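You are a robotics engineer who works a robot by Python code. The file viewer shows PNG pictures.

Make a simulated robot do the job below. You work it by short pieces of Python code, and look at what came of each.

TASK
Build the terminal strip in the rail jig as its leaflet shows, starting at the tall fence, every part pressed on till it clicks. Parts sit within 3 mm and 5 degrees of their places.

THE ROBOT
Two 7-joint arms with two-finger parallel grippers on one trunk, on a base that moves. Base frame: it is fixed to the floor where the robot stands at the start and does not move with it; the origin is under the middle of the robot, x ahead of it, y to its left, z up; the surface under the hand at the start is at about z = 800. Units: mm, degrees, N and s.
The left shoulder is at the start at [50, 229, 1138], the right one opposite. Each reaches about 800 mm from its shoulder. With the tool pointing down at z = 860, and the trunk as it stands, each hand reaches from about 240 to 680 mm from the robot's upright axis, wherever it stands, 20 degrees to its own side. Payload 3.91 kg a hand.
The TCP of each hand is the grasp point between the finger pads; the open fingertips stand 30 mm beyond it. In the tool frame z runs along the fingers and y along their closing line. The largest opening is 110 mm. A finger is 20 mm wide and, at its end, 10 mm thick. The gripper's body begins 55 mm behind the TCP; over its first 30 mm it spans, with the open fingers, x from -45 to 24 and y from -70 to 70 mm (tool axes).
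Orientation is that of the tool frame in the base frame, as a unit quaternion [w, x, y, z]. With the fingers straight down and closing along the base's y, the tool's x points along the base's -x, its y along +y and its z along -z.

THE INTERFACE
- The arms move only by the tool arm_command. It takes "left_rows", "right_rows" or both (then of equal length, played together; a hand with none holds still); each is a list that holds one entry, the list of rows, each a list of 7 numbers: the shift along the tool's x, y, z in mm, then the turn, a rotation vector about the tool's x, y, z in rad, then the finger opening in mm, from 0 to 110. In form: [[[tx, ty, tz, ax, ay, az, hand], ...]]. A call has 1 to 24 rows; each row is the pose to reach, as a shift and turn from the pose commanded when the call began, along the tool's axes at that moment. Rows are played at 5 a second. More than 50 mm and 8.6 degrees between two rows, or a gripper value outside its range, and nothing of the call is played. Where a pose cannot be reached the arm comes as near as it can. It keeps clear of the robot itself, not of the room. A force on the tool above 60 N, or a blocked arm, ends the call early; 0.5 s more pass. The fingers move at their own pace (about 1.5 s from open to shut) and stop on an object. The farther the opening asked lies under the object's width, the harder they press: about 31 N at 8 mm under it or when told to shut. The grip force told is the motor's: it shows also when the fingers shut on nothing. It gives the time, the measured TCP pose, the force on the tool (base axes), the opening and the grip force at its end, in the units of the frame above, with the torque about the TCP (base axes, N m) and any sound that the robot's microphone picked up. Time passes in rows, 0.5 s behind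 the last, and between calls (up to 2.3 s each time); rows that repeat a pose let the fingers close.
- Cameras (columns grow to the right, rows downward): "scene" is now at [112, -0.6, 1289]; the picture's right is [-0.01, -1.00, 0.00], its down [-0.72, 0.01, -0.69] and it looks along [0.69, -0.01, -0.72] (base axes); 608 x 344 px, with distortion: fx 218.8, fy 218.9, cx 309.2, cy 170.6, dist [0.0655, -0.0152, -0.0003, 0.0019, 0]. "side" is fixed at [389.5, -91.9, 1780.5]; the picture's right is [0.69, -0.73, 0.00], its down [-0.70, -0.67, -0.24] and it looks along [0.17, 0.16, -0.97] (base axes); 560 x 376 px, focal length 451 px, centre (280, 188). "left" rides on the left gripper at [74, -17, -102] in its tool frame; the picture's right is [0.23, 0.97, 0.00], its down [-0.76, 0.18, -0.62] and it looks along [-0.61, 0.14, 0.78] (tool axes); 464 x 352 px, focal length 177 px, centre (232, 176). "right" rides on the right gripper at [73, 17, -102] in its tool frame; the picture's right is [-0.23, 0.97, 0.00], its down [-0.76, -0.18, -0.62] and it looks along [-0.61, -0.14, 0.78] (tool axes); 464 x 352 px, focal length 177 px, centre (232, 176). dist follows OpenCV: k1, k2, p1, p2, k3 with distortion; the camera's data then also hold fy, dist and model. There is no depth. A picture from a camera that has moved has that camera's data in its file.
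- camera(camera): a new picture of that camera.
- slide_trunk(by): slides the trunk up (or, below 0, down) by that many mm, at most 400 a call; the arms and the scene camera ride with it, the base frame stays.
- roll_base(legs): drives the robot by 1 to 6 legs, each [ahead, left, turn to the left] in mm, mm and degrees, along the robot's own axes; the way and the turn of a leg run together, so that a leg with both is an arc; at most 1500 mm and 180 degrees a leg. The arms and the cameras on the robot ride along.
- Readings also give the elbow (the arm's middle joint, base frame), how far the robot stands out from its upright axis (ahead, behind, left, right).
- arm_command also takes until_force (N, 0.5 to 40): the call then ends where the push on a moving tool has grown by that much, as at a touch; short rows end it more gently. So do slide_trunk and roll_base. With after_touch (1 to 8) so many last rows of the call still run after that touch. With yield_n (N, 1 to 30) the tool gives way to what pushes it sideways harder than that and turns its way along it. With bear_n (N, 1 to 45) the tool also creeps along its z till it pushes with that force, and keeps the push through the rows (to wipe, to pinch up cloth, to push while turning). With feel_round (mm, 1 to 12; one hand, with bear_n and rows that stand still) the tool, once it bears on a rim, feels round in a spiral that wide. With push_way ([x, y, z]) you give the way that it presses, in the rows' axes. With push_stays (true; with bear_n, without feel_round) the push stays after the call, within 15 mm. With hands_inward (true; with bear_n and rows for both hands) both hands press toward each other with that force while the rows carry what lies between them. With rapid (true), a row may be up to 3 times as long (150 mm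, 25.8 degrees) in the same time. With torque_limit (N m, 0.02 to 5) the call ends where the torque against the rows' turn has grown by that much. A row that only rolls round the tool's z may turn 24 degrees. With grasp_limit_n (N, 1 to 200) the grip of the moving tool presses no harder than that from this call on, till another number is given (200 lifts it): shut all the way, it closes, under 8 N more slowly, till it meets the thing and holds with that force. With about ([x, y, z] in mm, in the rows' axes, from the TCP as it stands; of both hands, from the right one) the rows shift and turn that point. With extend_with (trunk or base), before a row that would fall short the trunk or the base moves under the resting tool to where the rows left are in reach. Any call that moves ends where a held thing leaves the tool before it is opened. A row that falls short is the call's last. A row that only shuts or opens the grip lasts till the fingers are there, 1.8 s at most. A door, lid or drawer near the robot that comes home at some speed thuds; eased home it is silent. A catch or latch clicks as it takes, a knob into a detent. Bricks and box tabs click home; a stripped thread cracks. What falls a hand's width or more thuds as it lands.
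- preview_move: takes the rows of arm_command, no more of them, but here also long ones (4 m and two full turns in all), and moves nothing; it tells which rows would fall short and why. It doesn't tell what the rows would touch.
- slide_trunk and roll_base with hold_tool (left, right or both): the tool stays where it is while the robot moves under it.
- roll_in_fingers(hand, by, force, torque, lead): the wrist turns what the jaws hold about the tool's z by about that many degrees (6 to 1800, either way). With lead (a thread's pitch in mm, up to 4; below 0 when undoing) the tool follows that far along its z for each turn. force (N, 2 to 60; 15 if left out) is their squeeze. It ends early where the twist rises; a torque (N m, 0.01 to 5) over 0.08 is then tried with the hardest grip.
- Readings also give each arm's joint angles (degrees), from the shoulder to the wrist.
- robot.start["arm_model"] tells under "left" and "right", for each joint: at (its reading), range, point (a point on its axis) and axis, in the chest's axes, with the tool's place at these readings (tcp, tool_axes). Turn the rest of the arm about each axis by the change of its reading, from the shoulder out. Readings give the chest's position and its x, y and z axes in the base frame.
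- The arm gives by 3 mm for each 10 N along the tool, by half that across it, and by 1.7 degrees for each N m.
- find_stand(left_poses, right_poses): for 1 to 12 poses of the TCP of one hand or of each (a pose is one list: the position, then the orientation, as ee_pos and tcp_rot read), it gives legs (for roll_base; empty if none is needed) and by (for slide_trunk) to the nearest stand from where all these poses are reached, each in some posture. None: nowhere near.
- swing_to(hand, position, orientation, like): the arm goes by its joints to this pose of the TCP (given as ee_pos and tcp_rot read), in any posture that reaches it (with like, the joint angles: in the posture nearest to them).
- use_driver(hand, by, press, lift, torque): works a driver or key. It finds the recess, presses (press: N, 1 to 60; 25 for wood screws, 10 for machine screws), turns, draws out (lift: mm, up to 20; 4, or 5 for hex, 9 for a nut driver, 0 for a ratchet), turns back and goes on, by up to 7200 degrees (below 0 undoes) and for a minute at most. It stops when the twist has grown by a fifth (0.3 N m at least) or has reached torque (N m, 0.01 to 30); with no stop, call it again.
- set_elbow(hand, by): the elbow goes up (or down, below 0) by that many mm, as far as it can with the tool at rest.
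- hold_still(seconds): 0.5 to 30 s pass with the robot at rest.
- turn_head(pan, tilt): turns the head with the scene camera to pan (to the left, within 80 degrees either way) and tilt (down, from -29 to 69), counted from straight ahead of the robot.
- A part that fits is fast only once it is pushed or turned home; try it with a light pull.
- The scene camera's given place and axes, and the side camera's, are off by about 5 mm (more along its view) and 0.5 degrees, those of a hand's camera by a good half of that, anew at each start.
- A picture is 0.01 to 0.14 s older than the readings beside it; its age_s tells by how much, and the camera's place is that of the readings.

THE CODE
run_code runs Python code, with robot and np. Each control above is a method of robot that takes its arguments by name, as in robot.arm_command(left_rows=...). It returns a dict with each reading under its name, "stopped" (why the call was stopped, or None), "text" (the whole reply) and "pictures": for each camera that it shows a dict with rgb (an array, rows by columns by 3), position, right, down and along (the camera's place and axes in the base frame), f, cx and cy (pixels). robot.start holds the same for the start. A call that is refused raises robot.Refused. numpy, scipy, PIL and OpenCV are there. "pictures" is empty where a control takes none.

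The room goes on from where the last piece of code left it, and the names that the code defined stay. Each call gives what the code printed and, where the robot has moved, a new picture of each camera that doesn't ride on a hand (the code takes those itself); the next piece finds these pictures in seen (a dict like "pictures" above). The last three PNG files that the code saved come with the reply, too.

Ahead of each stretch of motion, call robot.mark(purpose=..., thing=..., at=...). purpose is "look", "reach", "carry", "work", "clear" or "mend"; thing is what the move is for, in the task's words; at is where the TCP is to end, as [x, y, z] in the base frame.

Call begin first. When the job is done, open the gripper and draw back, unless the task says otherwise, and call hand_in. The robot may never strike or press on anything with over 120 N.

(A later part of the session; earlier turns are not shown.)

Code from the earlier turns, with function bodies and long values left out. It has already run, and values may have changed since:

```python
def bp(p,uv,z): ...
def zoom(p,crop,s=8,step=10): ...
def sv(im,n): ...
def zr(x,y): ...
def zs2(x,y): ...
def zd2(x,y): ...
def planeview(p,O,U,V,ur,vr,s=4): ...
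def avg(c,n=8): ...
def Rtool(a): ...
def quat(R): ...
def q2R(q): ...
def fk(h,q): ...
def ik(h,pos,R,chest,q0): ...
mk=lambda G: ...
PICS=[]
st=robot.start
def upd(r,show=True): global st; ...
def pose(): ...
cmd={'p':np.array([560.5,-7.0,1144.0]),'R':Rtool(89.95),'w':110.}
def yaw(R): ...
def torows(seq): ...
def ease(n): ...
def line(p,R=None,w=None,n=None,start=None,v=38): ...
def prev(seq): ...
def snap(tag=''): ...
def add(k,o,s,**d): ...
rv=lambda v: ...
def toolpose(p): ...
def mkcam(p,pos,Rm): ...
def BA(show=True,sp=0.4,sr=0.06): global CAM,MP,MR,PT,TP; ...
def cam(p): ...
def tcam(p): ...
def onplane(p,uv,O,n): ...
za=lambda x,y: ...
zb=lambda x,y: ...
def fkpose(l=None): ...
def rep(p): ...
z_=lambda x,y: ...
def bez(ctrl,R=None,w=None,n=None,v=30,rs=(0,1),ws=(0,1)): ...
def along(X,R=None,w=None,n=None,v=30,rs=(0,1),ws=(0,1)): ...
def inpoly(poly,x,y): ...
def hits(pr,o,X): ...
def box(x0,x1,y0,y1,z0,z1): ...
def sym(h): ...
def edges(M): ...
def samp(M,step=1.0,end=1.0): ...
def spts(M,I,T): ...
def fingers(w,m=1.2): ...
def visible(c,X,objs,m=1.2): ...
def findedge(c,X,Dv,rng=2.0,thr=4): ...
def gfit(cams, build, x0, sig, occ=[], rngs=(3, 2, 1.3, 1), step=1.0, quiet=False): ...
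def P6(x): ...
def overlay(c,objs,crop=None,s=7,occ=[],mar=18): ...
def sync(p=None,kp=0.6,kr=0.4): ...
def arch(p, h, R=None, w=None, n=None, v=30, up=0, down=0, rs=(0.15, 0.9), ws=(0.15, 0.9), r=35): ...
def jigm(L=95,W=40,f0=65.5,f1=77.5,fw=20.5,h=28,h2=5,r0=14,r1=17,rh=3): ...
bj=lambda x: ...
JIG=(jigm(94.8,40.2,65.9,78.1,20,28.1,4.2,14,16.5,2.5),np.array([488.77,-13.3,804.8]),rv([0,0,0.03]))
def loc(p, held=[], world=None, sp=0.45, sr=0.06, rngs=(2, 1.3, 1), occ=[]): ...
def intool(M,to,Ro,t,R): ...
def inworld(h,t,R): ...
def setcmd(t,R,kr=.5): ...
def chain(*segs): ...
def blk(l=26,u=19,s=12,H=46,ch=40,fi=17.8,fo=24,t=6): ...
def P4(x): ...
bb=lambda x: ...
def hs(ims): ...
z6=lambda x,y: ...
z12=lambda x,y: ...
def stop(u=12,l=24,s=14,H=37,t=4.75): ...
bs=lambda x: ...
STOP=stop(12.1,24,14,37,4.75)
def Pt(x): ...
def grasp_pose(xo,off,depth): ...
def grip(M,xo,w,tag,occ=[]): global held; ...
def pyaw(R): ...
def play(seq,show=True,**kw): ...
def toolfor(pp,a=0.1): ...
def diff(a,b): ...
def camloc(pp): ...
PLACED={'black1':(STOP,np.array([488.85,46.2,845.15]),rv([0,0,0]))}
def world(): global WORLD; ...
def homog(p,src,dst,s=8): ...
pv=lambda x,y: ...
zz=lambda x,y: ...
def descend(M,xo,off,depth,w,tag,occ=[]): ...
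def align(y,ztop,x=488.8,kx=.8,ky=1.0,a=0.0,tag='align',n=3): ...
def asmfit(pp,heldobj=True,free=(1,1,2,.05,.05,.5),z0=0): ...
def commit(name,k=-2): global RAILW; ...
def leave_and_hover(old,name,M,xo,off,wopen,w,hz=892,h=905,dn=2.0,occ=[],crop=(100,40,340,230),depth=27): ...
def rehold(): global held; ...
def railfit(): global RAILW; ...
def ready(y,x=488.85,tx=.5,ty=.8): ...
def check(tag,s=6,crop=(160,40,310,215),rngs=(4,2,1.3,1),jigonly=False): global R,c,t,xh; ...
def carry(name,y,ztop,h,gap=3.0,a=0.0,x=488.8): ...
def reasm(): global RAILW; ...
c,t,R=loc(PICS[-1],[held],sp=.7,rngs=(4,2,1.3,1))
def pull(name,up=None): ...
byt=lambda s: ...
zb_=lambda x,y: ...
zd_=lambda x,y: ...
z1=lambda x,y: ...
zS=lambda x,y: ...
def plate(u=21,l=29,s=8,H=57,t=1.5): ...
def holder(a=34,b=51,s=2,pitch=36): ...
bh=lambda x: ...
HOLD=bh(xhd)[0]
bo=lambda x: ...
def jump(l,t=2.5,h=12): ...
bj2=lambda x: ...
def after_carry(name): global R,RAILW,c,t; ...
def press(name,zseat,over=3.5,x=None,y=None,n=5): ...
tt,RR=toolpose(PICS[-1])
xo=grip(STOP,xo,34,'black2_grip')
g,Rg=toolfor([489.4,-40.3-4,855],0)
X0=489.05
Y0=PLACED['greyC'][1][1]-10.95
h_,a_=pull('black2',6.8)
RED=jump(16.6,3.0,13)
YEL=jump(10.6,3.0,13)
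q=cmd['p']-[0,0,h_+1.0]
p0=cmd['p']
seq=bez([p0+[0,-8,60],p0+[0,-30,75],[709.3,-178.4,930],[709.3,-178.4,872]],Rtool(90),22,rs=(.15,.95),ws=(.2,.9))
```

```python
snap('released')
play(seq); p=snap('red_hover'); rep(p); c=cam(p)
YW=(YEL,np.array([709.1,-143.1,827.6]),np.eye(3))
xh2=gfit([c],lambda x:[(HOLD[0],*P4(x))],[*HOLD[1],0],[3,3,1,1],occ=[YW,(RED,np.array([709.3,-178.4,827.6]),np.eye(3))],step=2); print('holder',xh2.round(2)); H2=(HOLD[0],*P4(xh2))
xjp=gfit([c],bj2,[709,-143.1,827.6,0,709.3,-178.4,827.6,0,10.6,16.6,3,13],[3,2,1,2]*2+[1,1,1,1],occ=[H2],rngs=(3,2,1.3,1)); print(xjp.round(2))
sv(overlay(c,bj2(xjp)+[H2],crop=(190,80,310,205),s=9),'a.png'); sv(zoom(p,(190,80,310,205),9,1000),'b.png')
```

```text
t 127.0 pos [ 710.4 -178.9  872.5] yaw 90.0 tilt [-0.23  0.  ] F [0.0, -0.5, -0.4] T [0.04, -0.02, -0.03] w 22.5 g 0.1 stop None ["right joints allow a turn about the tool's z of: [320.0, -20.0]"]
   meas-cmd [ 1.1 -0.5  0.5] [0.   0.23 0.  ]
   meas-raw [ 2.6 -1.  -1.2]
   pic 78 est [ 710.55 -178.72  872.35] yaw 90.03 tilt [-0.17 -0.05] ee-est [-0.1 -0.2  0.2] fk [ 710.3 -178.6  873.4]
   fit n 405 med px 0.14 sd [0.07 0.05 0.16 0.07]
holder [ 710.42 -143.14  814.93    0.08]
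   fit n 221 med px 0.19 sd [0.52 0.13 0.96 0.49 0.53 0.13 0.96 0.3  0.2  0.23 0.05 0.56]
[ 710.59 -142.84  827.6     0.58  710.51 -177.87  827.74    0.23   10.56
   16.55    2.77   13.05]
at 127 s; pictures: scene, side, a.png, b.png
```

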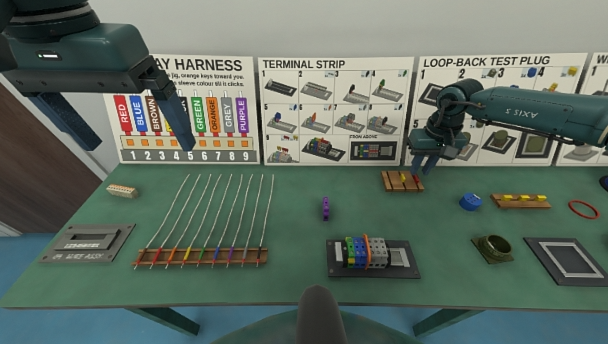

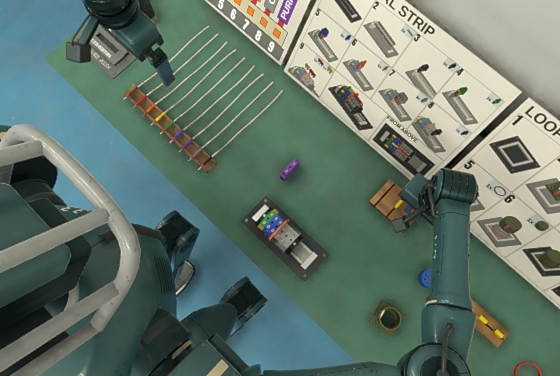

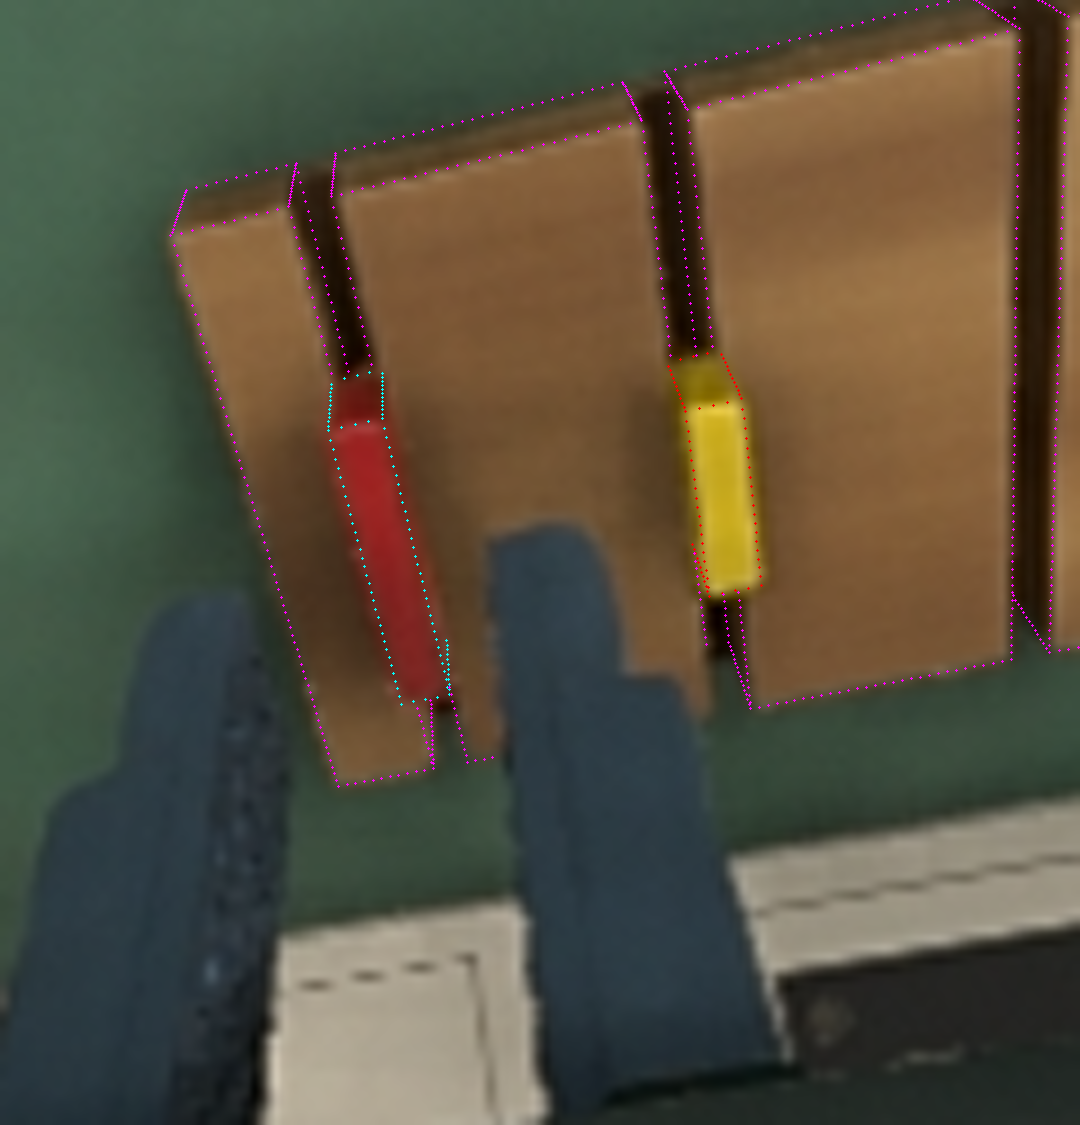

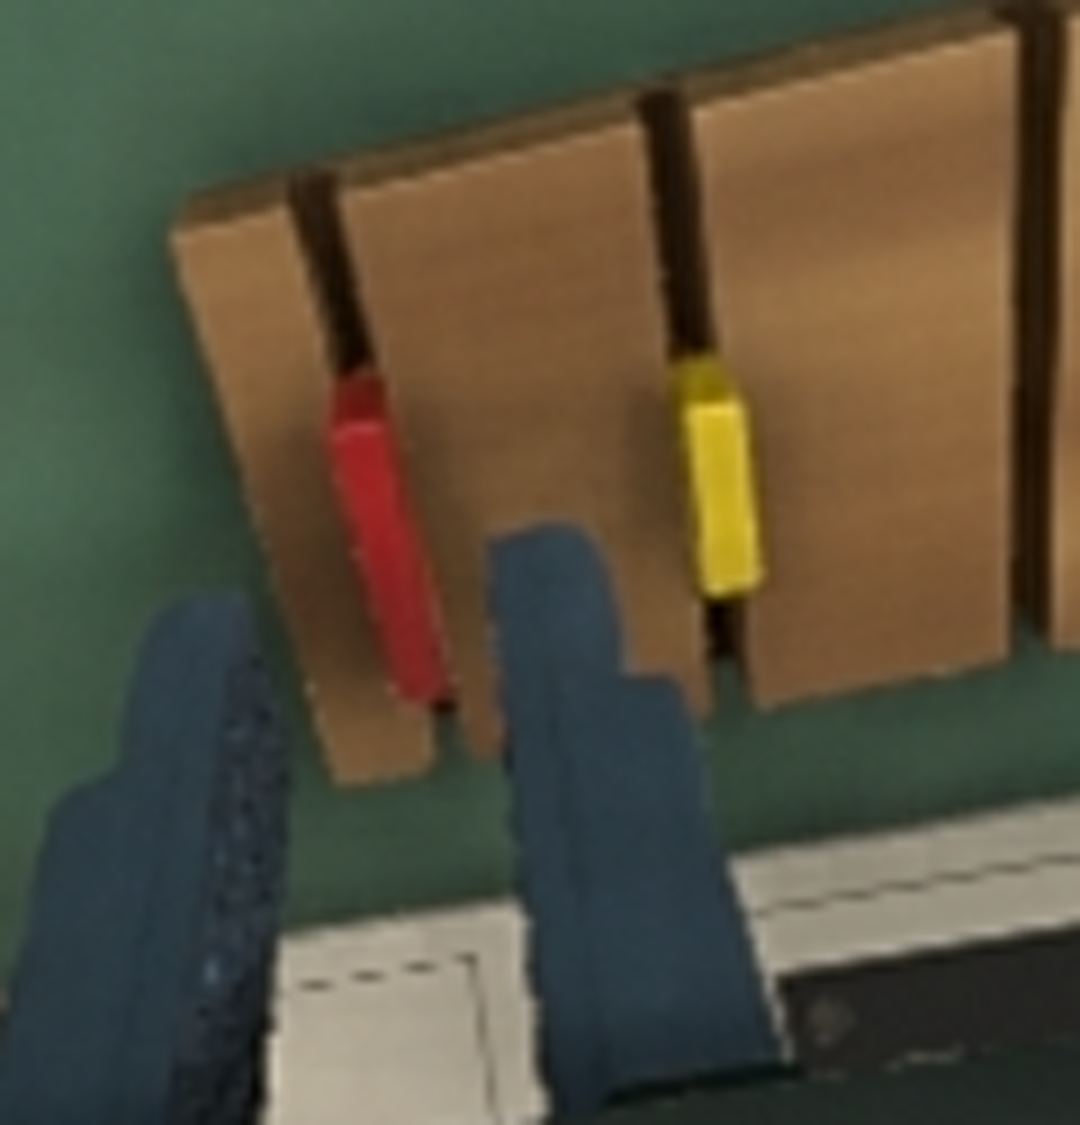

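```python
RED=jump(16.55,2.9,13); YEL=jump(10.55,2.9,13); YW=(YEL,*P4(xjp[:4]))
def jfit(M,x0,tag,occ):
    global c,t,R
    p=snap(tag); c,t,R=loc(p,world=[H2],occ=occ+[(M,*P4(x0))],sp=.7,rngs=(3,2,1.3,1))
    x=gfit([c],lambda x:[(M,*P4(x))],x0,[1,1,.2,1],occ=[H2]+occ,rngs=(2,1.3,1)); print('   part',x.round(2),'in tool',((x[:3]-t)@R).round(2))
    sv(hs([overlay(c,[(M,*P4(x)),H2],crop=(205,115,275,200),s=11),zoom(p,(205,115,275,200),11,1000)]),'a.png'); return x
sync(kp=.6)
play(line([710.5,-177.95,848.5],Rtool(90.1),15,n=4))
xo=jfit(RED,xjp[4:8],'red_down',[YW])
```

```text
t 128.2 pos [ 711.  -177.7  849.5] yaw 90.0 tilt [-0.23  0.  ] F [0.5, -0.8, 0.7] T [-0.04, 0.01, -0.01] w 16.1 g 0.0 stop None ["right joints allow a turn about the tool's z of: [320.0, -20.0]"]
   meas-cmd [0.5 0.2 1. ] [-0.    0.23 -0.1 ]
   meas-raw [ 2.7 -0.4 -0.5]
   loc [ 0.21 -1.02 -0.35 -0.01  0.    0.  ] tcp [ 710.94 -179.38  848.79] yaw 89.92 tilt [-0.18 -0.02]
   fit n 103 med px 0.25 sd [0.23 0.08 0.2  0.37]
   part [ 710.42 -178.25  827.73    0.1 ] in tool [ 0.45  1.14 21.05]
at 128 s; pictures: scene, side, a.png
```

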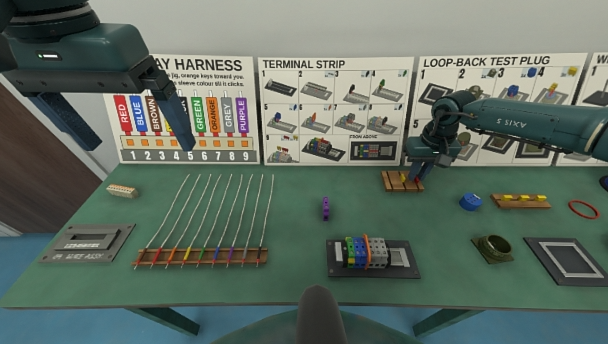

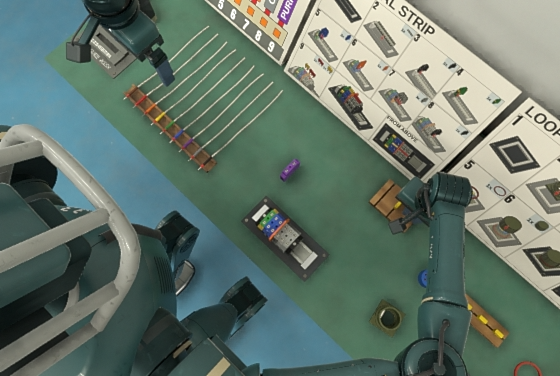

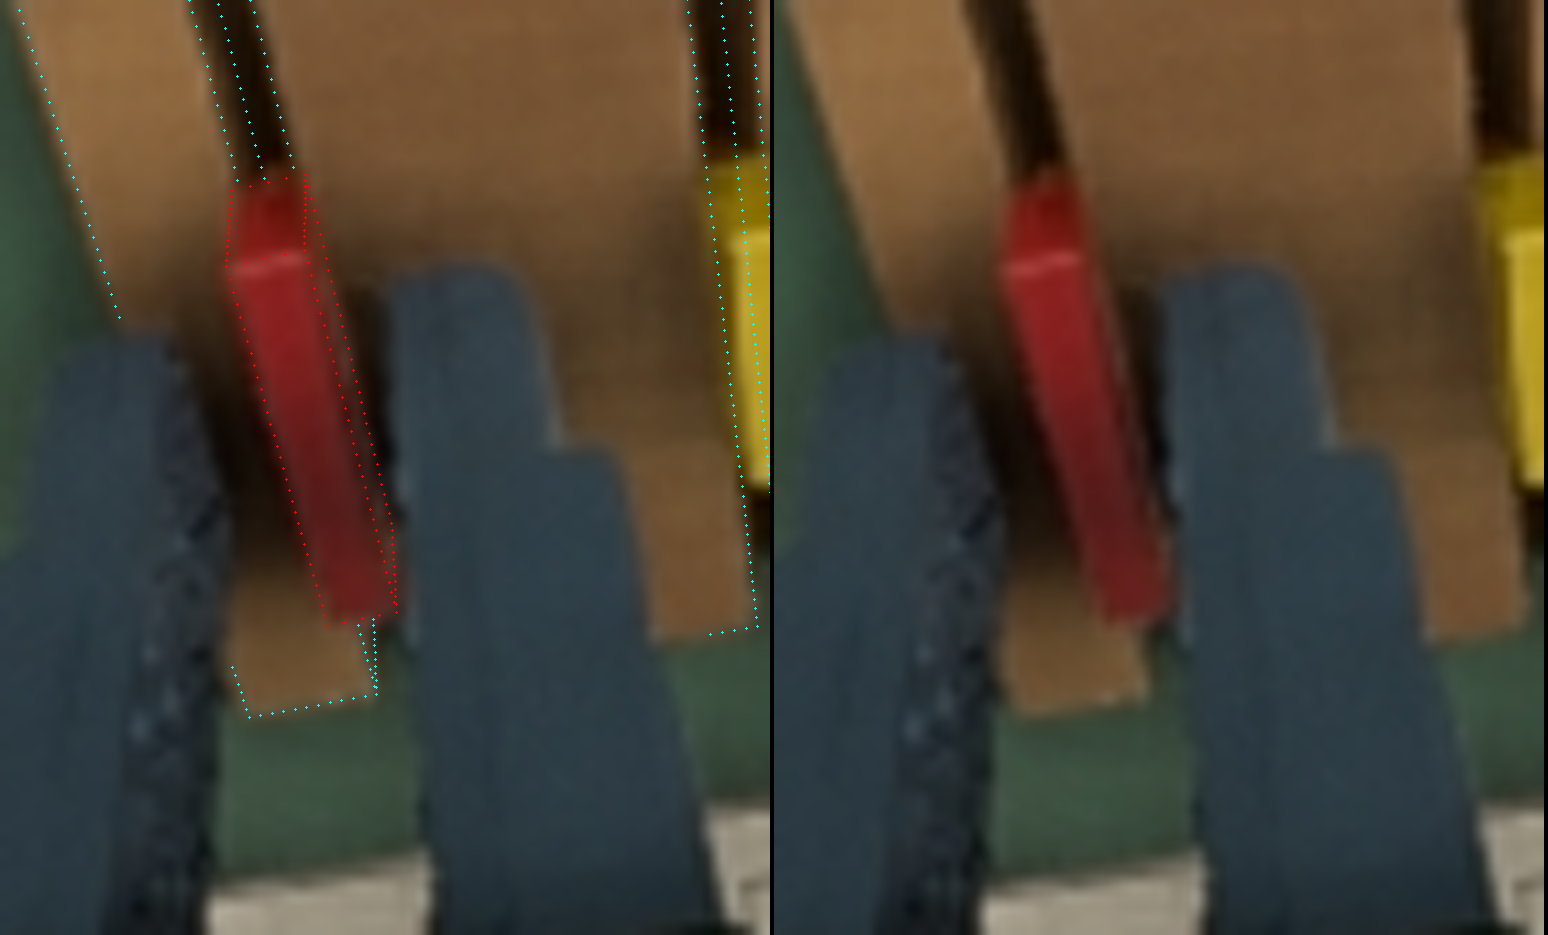

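```python
q=cmd['p']+[-.2,1.1,-.2]; play([(q,cmd['R'],12),(q,cmd['R'],0)])
xo=jfit(RED,xo,'red_grip',[YW]); held=intool(RED,*P4(xo),t,R)
```

```text
t 128.8 pos [ 709.5 -176.9  847.9] yaw 90.0 tilt [-0.23  0.  ] F [0.6, -0.3, -0.1] T [-0.08, -0.06, 0.02] w 4.6 g 31.1 stop None ["right joints allow a turn about the tool's z of: [320.0, -20.0]"]
   meas-cmd [-0.8 -0.1 -0.4] [-0.    0.23 -0.1 ]
   meas-raw [ 1.4 -0.7 -1.9]
   loc [ 1.02 -0.27  0.66  0.   -0.   -0.  ] tcp [ 711.18 -177.58  848.62] yaw 89.98 tilt [-0.15 -0.01]
   fit n 44 med px 0.28 sd [0.23 0.26 0.2  0.92]
   part [ 710.51 -177.71  827.72   -0.3 ] in tool [ 0.61 -0.13 20.9 ]
at 129 s; pictures: scene, side, a.png
```

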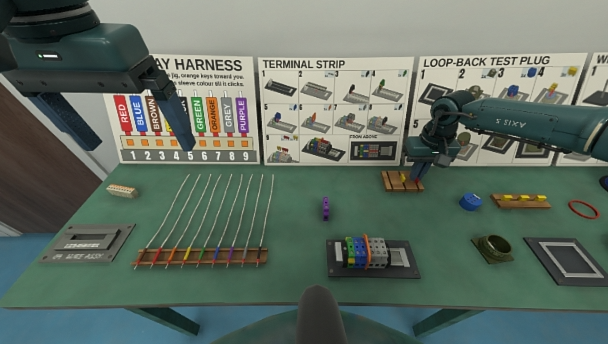

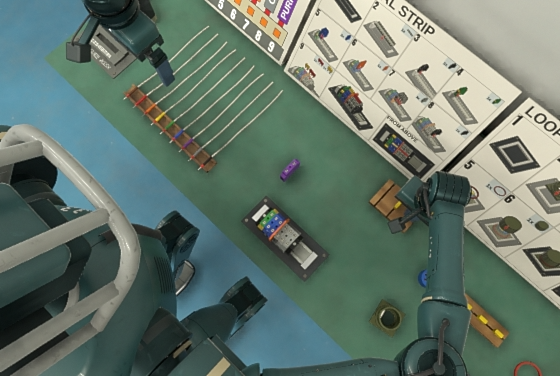

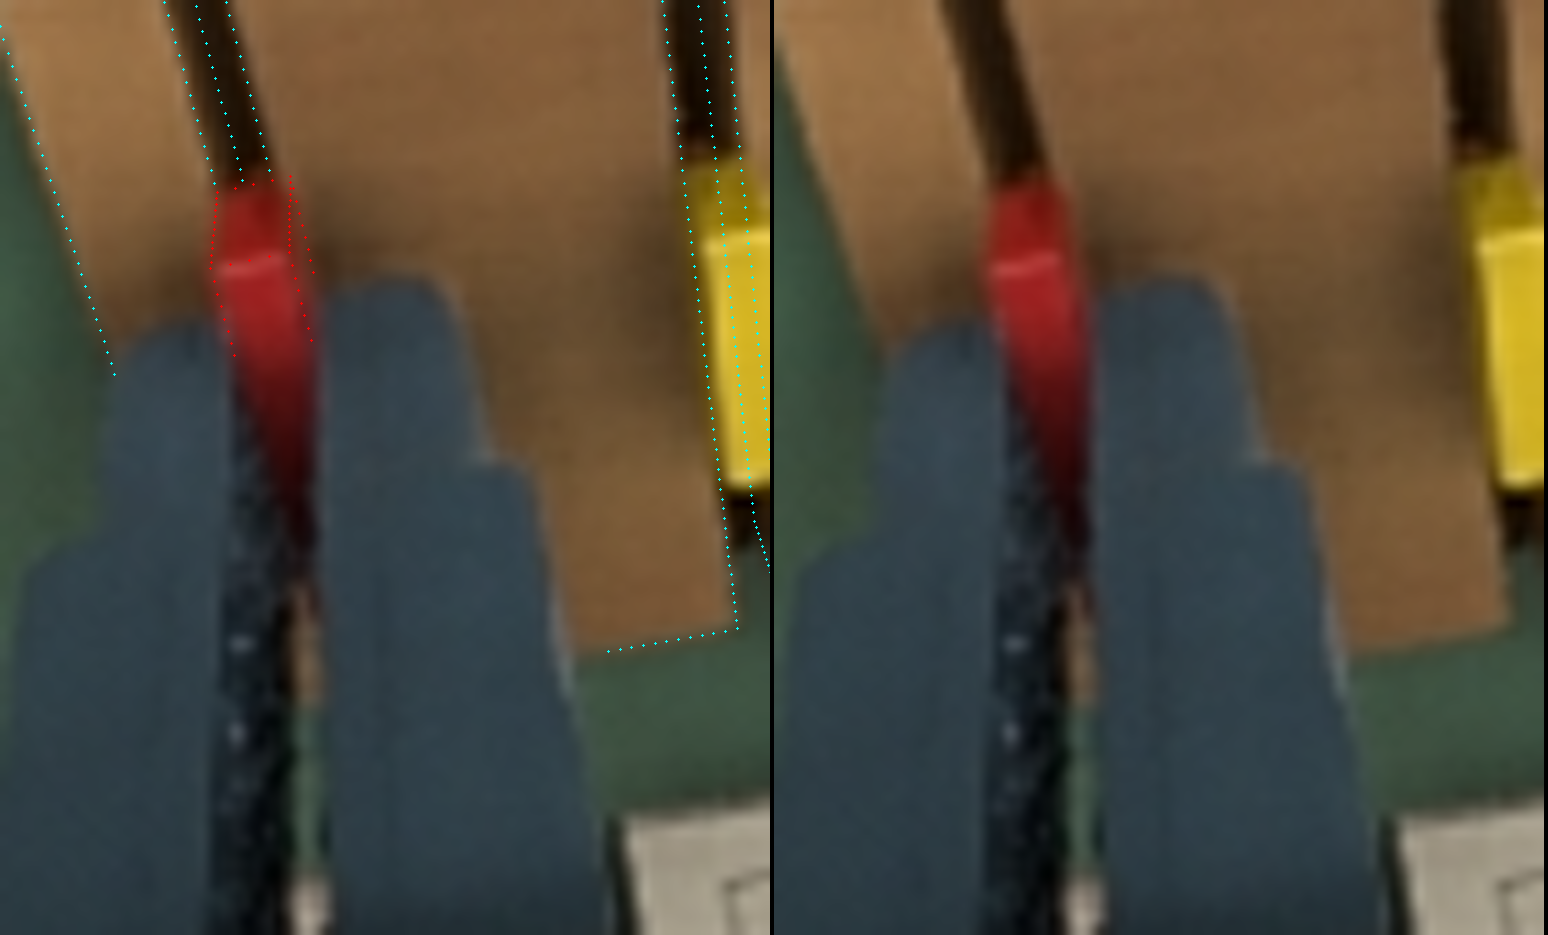

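```python
held=(RED,held[1],Rtool(90).T@np.eye(3))
sync(kp=.5,kr=.3); g,Rg=toolfor([489.3,-17.8,886],0); p0=cmd['p']
robot.mark(purpose='carry',thing='red jumper',at=[489.3,-18,889])
seq=arch(g,928,Rg,up=25,down=3,rs=(.12,.95),r=70); print(len(seq)); play(seq)
check('red_over',jigonly=True,crop=(170,20,310,215)); x,o=asmfit(PICS[-1],free=(1,1,2,.5,.05,.5)); print('   assembly',x.round(2)); reasm()
sv(zoom(PICS[-1],(200,100,275,180),14,1000),'b.png')
```

```text
17
t 132.7 pos [489.6 -19.  907.8] yaw 0.2 tilt [ 0.   -0.16] F [-0.5, -0.5, 0.1] T [0.02, 0.03, -0.02] w 4.6 g 31.1 stop None ["right joints allow a turn about the tool's z of: [170.0, -160.0]"]
   meas-cmd [ 0.2 -0.6  0.9] [-0.16  0.    0.16]
   meas-raw [ 2.3 -1.8  0.1]
   loc [-0.14  1.12  0.43  0.01  0.    0.  ] tcp [489.04 -18.01 908.16] yaw 0.13 tilt [-0.   -0.11]
   held at [488.91 -17.44 887.27] yaw -89.87 lean [0.   0.11] refit [ 0.1   0.17 -0.33 -0.11  0.62  0.11]
   assembly [-0.25  0.82  0.71 -0.01  0.01 -0.07]
   {'black1': array([489.01,  46.7 , 845.17]), 'green': array([489.15,  35.56, 854.11]), 'blue1': array([489.05,  23.62, 854.55]), 'blue2': array([489.29,  11.48, 854.84]), 'orange': array([489.32,   3.42, 865.19]), 'greyA': array([489.16,  -4.51, 855.34]), 'greyB': array([489.14, -16.73, 855.23]), 'greyC': array([489.23, -29.11, 855.01]), 'black2': array([488.96, -39.9 , 845.21])}
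at 133 s; pictures: scene, side, a.png, b.png
```

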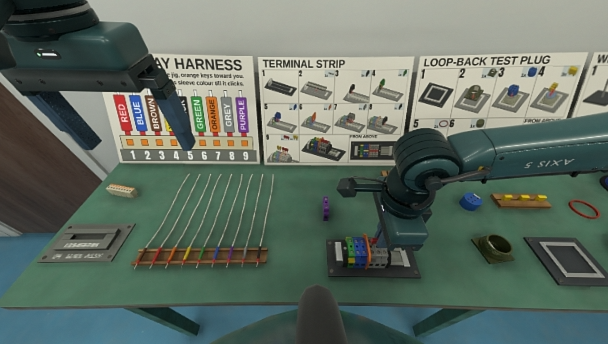

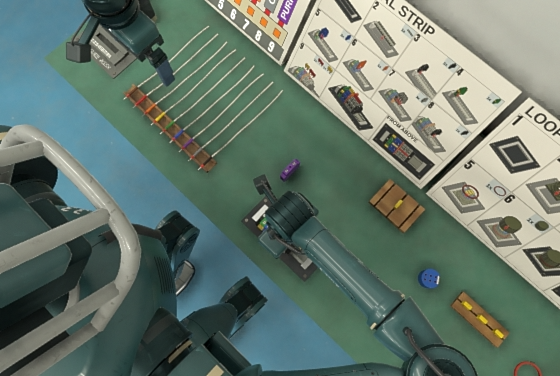

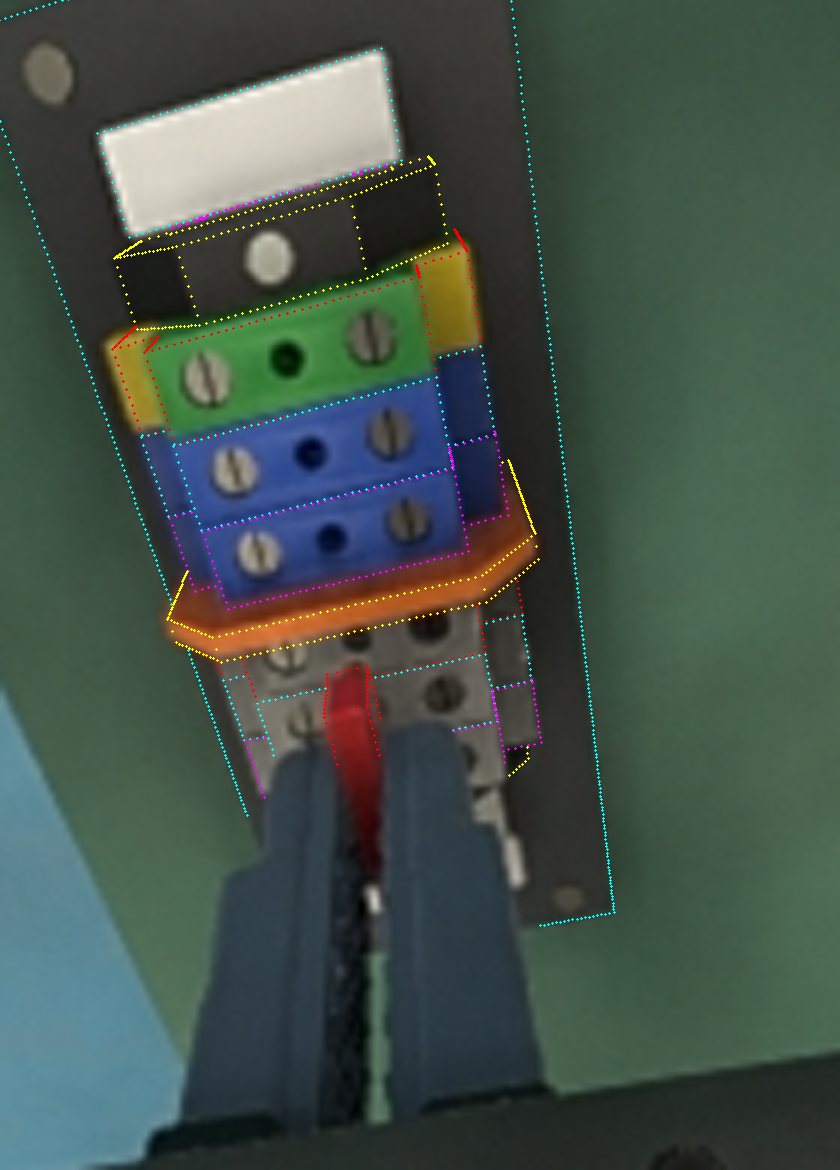

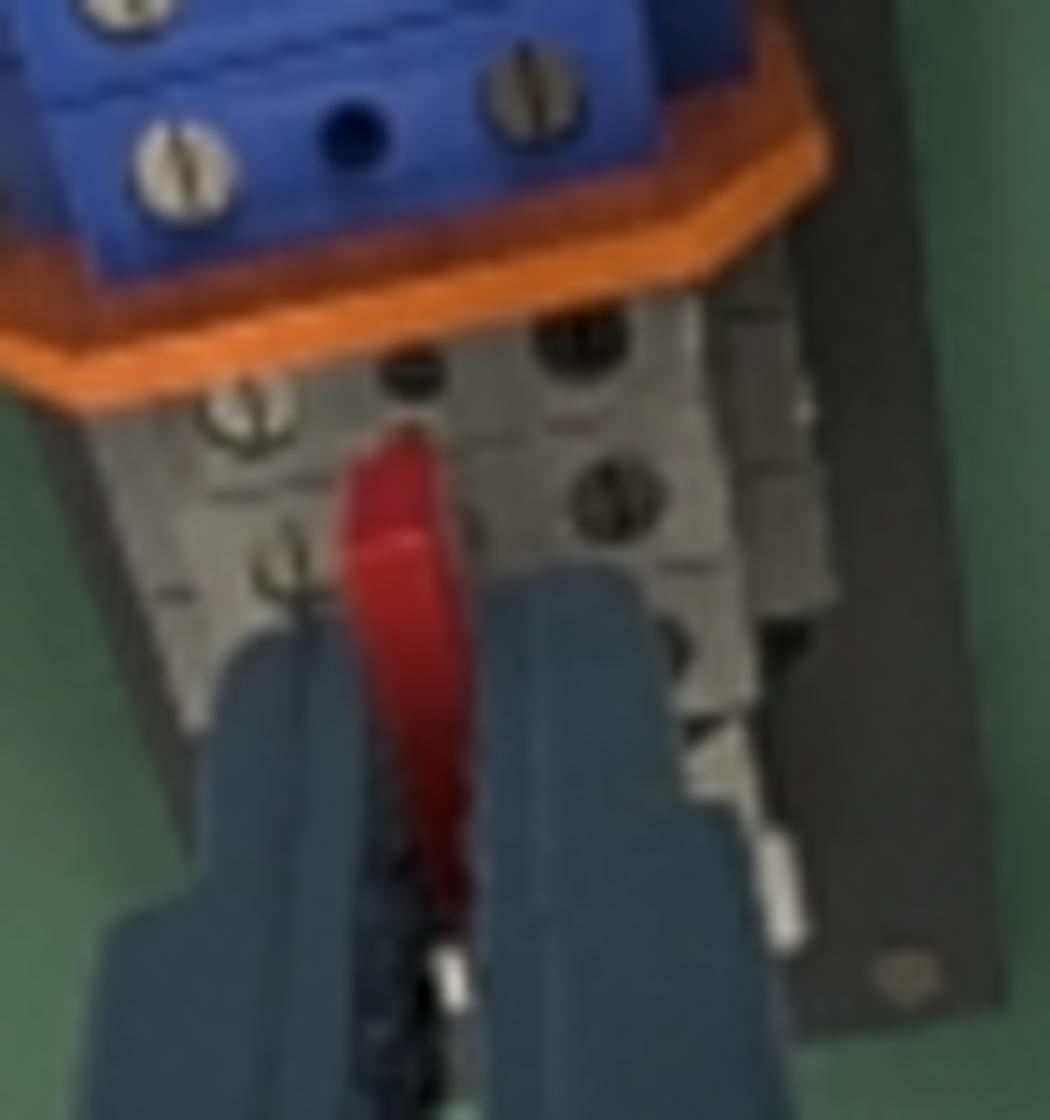

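```python
zq=lambda x,y:np.array([200+x/14,100+y/14])
to=inworld(held,t,R)[1]
print('pin tip',onplane(c,zq(408,424),to+[0,13.7,0],np.array([0,1,0]))-to)
# refit each part in several close pictures, each picture free to shift
ps=[byt(s)[-1] for s in ('red_over','black2_over','grey3_over','released')]
for it in range(2):
    cs=[loc(k,[held] if k is ps[0] else [],world=[o for n,o in PLACED.items() if n!='black2' and not(k is ps[2] and n=='greyC')],occ=[JIG],sp=.7,rngs=(4,2,1.3,1))[0] for k in ps]
    for n in ['black1','green','blue1','blue2','orange','greyA','greyB','greyC']:
        M,tt,RR=PLACED[n]; cc=cs[1:] if n.startswith('grey') else cs
        if n=='greyC': cc=[cs[1],cs[3]]
        z={'black1':845.4,'orange':865.4}.get(n,855.4)
        x=gfit(cc,lambda x:[(M,*P4(x))],[*tt[:2],z,0],[1,1,.02,.3],occ=[o for m,o in PLACED.items() if m!=n]+[JIG],rngs=(1.5,1),quiet=True)
        PLACED[n]=(M,*P4(x))
        if it: print(n,x.round(2))
world()
c,t,R=loc(PICS[-1],[held],sp=.7,rngs=(4,2,1.3,1))
print('holes',bp(c,zq(413,372),855.4),bp(c,zq(354,137),855.4),'jumper',inworld(held,t,R)[1])
```

```text
pin tip [  0.15713058  13.7        -22.12351568]
   loc [-0.18  0.91 -0.08  0.01  0.    0.  ] tcp [489.   -18.22 907.65] yaw 0.12 tilt [ 0.   -0.12]
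   loc [ 0.12  0.73 -0.11  0.    0.    0.  ] tcp [489.54 -48.81 857.16] yaw 0.00 tilt [ 0.02 -0.1 ]
   loc [-0.21  0.15 -0.03  0.    0.    0.  ] tcp [488.1  -34.91 868.05] yaw 0.21 tilt [-0.14 -0.09]
   loc [ 0.35  0.96 -0.8  -0.    0.   -0.  ] tcp [489.26 -48.19 847.71] yaw 0.01 tilt [ 0.06 -0.11]
   loc [-0.21  0.78 -0.19  0.    0.    0.  ] tcp [488.97 -18.35 907.54] yaw 0.12 tilt [-0.   -0.12]
   loc [ 0.19  0.78  0.22  0.   -0.    0.  ] tcp [489.61 -48.76 857.49] yaw 0.00 tilt [ 0.02 -0.1 ]
   loc [-0.22  0.15  0.14  0.   -0.    0.  ] tcp [488.09 -34.91 868.22] yaw 0.21 tilt [-0.14 -0.09]
   loc [ 0.41  1.03 -0.49  0.    0.   -0.  ] tcp [489.32 -48.12 848.02] yaw 0.01 tilt [ 0.06 -0.1 ]
black1 [488.94  46.41 845.4    0.12]
green [489.31  35.71 855.4   -0.1 ]
blue1 [489.28  23.81 855.39  -0.09]
blue2 [489.26  11.62 855.4   -0.  ]
orange [489.02   3.4  865.38   0.14]
greyA [489.33  -4.96 855.4    0.02]
greyB [489.31 -16.98 855.4   -0.02]
greyC [489.26 -28.93 855.4   -0.16]
   loc [-0.18  0.92  0.22  0.01  0.    0.  ] tcp [489.   -18.21 907.95] yaw 0.13 tilt [-0.   -0.12]
holes [489.0854993   -4.49994045 855.4       ] [489.07173612  11.45965036 855.4       ] jumper [488.87646147 -17.63910319 887.04839937]
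at 133 s; pictures: none, as the robot has not moved
```

```python
X0,Y0=489.2,-16.85
align(Y0,881,x=X0,a=0,n=2)
sv(zoom(PICS[-1],(200,100,275,180),14,1000),'b.png')
```

```text
t 133.3 pos [490.4 -16.4 900.6] yaw 0.2 tilt [-0.08 -0.08] F [0.7, 0.3, 0.3] T [-0.03, 0.0, 0.0] w 4.6 g 30.8 stop None ["right joints allow a turn about the tool's z of: [170.0, -170.0]"]
   meas-cmd [ 0.7  1.2 -0.2] [-0.14  0.08  0.23]
   meas-raw [ 2.8  0.  -1.1]
   loc [-0.02 -0.33  0.94  0.    0.   -0.  ] tcp [490.13 -17.3  901.38] yaw 0.15 tilt [-0.06 -0.05]
   held at [489.98 -16.71 880.48] yaw -89.85 lean [0.06 0.05] refit [ 0.14 -0.18 -0.2  -0.45 -0.09 -0.33]
at 133 s; pictures: scene, side, a.png, b.png
```

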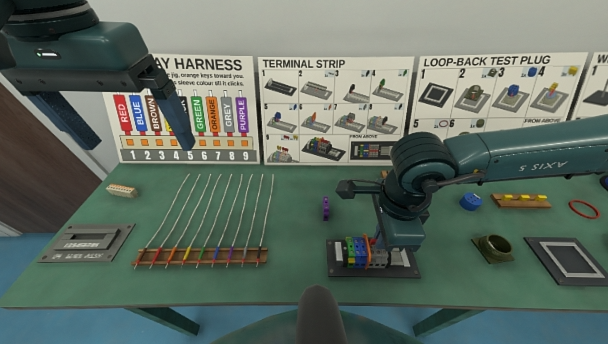

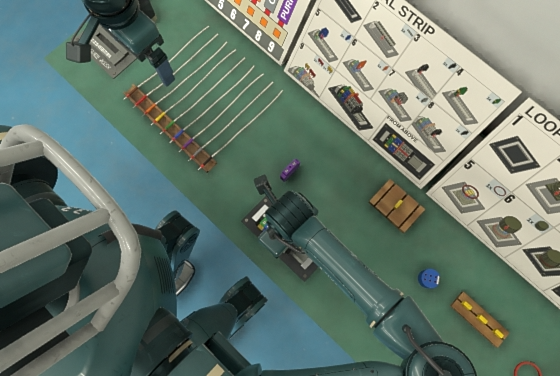

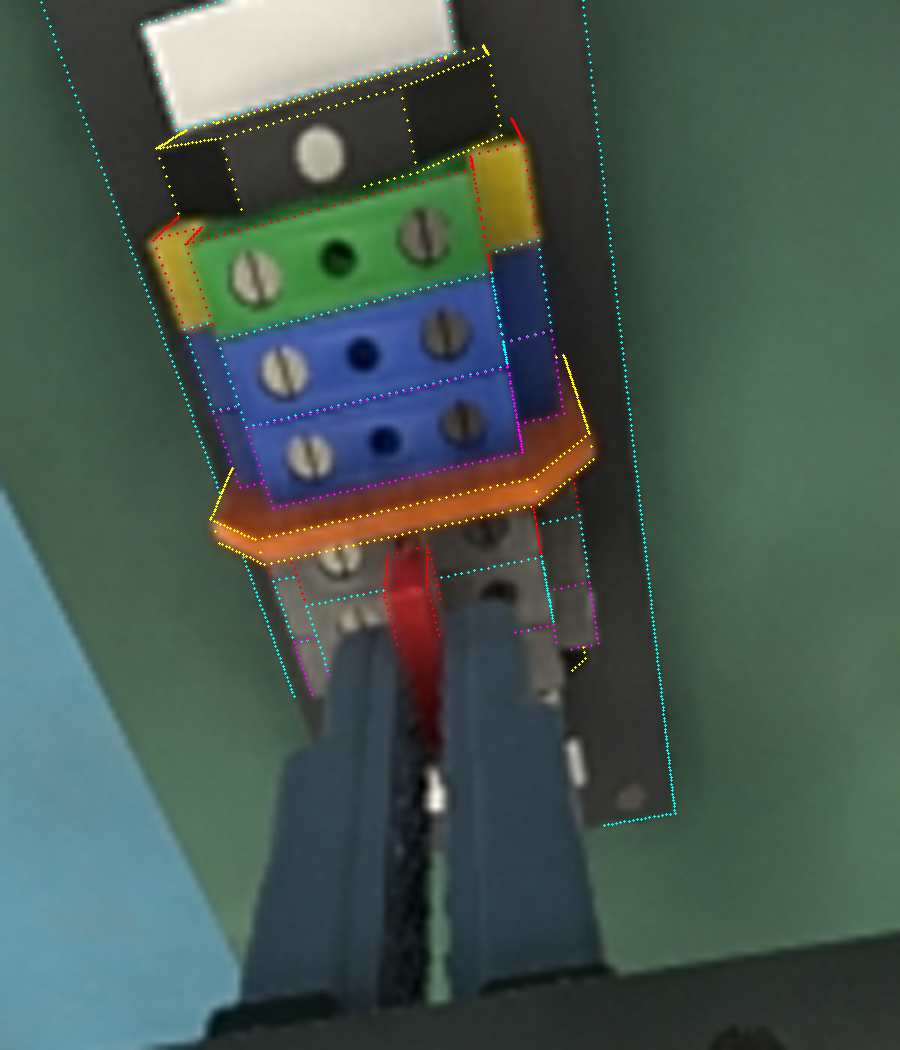

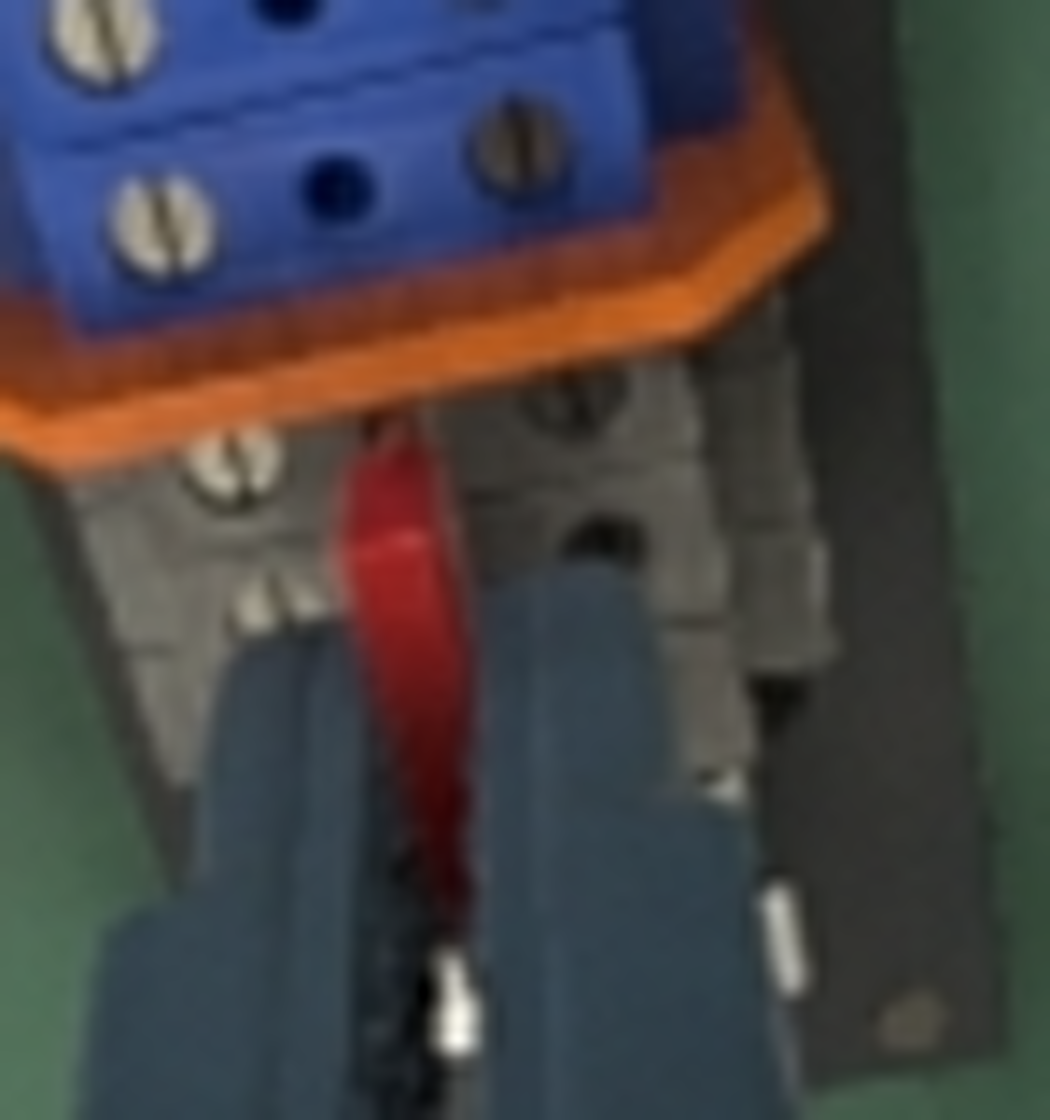

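```python
robot.mark(purpose='work',thing='red jumper',at=[489.3,-17.4,889.3])
s=(cmd['p']+[-.75,-.15,0],cmd['R'],0)
play([s]+line(s[0]+[0,0,-15.5],n=7,start=s),until_force=13)
check('red_on')
```

```text
t 135.1 pos [487.7 -18.1 889.7] yaw 0.2 tilt [ 0.08 -0.08] F [0.0, -1.4, 5.3] T [0.02, 0.0, 0.01] w 4.6 g 31.2 stop None ["right joints allow a turn about the tool's z of: [170.0, -170.0]", 'heard: snap']
   meas-cmd [-1.2 -0.3  4.4] [-0.14 -0.08  0.23]
   meas-raw [ 0.8 -1.5  3.5]
   loc [ 1.33  0.4   0.32  0.01 -0.   -0.01] tcp [489.15 -17.39 889.26] yaw 0.20 tilt [ 0.1 -0. ]
   held at [489.06 -16.78 868.37] yaw -89.80 lean [-0.1  0. ] refit [-0.23  0.17 -0.08 -0.09 -0.44 -0.04]
at 135 s; pictures: scene, side, a.png
```

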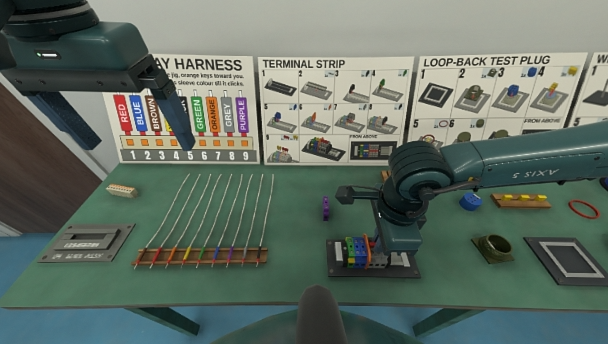

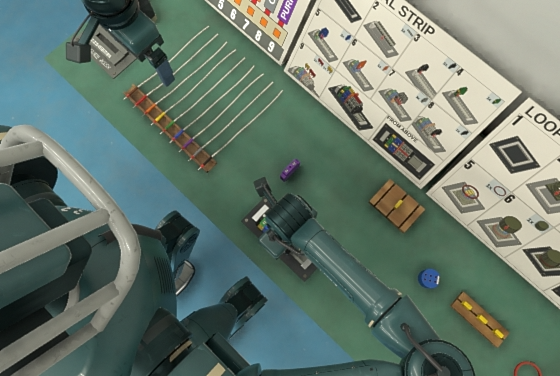

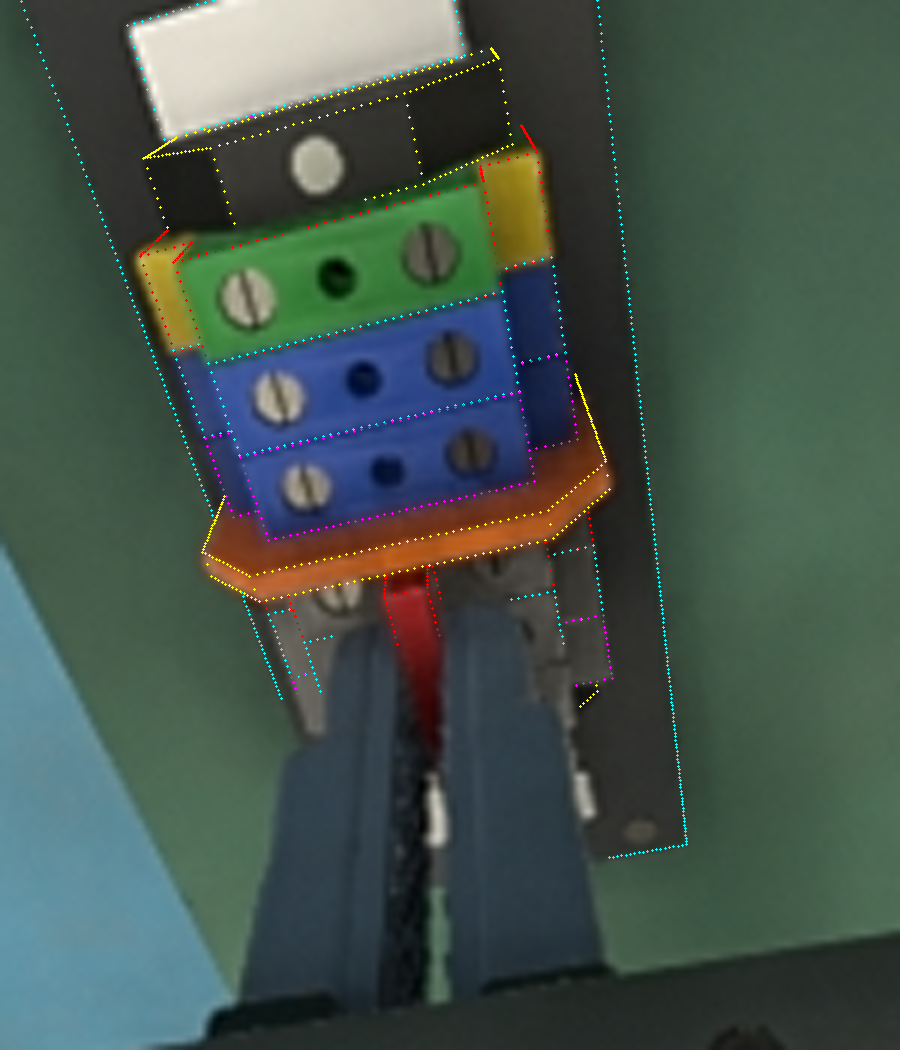

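```python
h_,a_=pull('red',4.8)
assert .15<h_<2.4 and a_>.5*h_
commit('red'); sync(kp=.4)
robot.mark(purpose='clear',thing='red jumper',at=[489,-17,920])
q=cmd['p']-[0,0,h_+1.0]; play([(q,cmd['R'],cmd['w']),(q,cmd['R'],18)])
robot.mark(purpose='reach',thing='yellow jumper',at=[709.6,-142.9,848.5])
seq=arch([709.3,-142.9,870],925,Rtool(90),20,up=16,down=10,rs=(.12,.92),r=80); print(len(seq)); play(seq)
p=snap('yel_hover'); c,t,R=loc(p,world=[H2],occ=[YW],sp=.8,rngs=(4,2,1.3,1))
xo=gfit([c],lambda x:[(YEL,*P4(x))],xjp[:4],[2,2,.2,1],occ=[H2]); print(xo.round(2))
sv(overlay(c,[(YEL,*P4(xo)),H2],crop=(170,80,310,205),s=7),'a.png')
```

```text
loc [ 1.17  0.57  0.32  0.01 -0.01 -0.  ] tcp [488.99 -17.22 889.26] yaw 0.20 tilt [ 0.11 -0.  ]
t 136.0 pos [487.9 -17.5 890.5] yaw 0.2 tilt [ 0.08 -0.08] F [1.4, -0.4, -2.6] T [0.01, -0.06, 0.01] w 4.6 g 31.1 stop None ["right joints allow a turn about the tool's z of: [170.0, -170.0]"]
   meas-cmd [-1.   0.4  0.4] [-0.14 -0.08  0.23]
   meas-raw [ 1.  -0.8 -0.5]
   loc [ 0.49  0.34  0.26  0.01 -0.   -0.  ] tcp [488.5  -17.26 890.55] yaw 0.23 tilt [ 0.08 -0.08]
   held at [488.4  -16.68 869.66] yaw -89.77 lean [-0.08  0.08] refit [-0.18  0.17 -0.07 -0.12 -0.42 -0.08]
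   hand rose 1.30 assembly [-0.2   0.32  0.4   0.01 -0.    0.11] [-0.68  0.25  1.59  0.   -0.01  0.12]
{'black1': array([488.62,  46.65, 845.41]), 'green': array([489.01,  35.94, 855.4 ]), 'blue1': array([489.01,  24.04, 855.4 ]), 'blue2': array([489.02,  11.85, 855.4 ]), 'orange': array([488.79,   3.63, 865.38]), 'greyA': array([489.11,  -4.72, 855.4 ]), 'greyB': array([489.12, -16.74, 855.4 ]), 'greyC': array([489.1 , -28.69, 855.4 ]), 'black2': array([488.81, -39.66, 845.21]), 'red': array([488.9 , -16.61, 868.36])}
t 136.6 pos [487.9 -21.1 888.5] yaw 0.2 tilt [ 0.08 -0.08] F [0.5, 0.2, 0.7] T [0.0, 0.0, 0.02] w 17.9 g 0.0 stop None ["right joints allow a turn about the tool's z of: [170.0, -170.0]"]
   meas-cmd [-0.7 -3.3  0.6] [-0.08 -0.05  0.11]
   meas-raw [ 1.  -4.4 -0.2]
18
t 140.6 pos [ 710.5 -143.9  870.1] yaw 90.0 tilt [0.23 0.  ] F [-0.3, -0.3, 0.5] T [-0.04, 0.0, 0.0] w 21.1 g 0.1 stop None ["right joints allow a turn about the tool's z of: [320.0, -20.0]"]
   meas-cmd [ 1.2 -1.   0.1] [-0.   -0.23  0.  ]
   meas-raw [ 3.2 -1.4 -1.3]
   loc [-0.04 -0.17  0.05 -0.    0.   -0.  ] tcp [ 710.26 -143.91  870.71] yaw 89.96 tilt [0.18 0.09]
   fit n 80 med px 0.13 sd [0.23 0.08 0.2  0.47]
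[ 710.45 -143.02  827.6    -0.24]
at 141 s; pictures: scene, side, b.png, a.png
```

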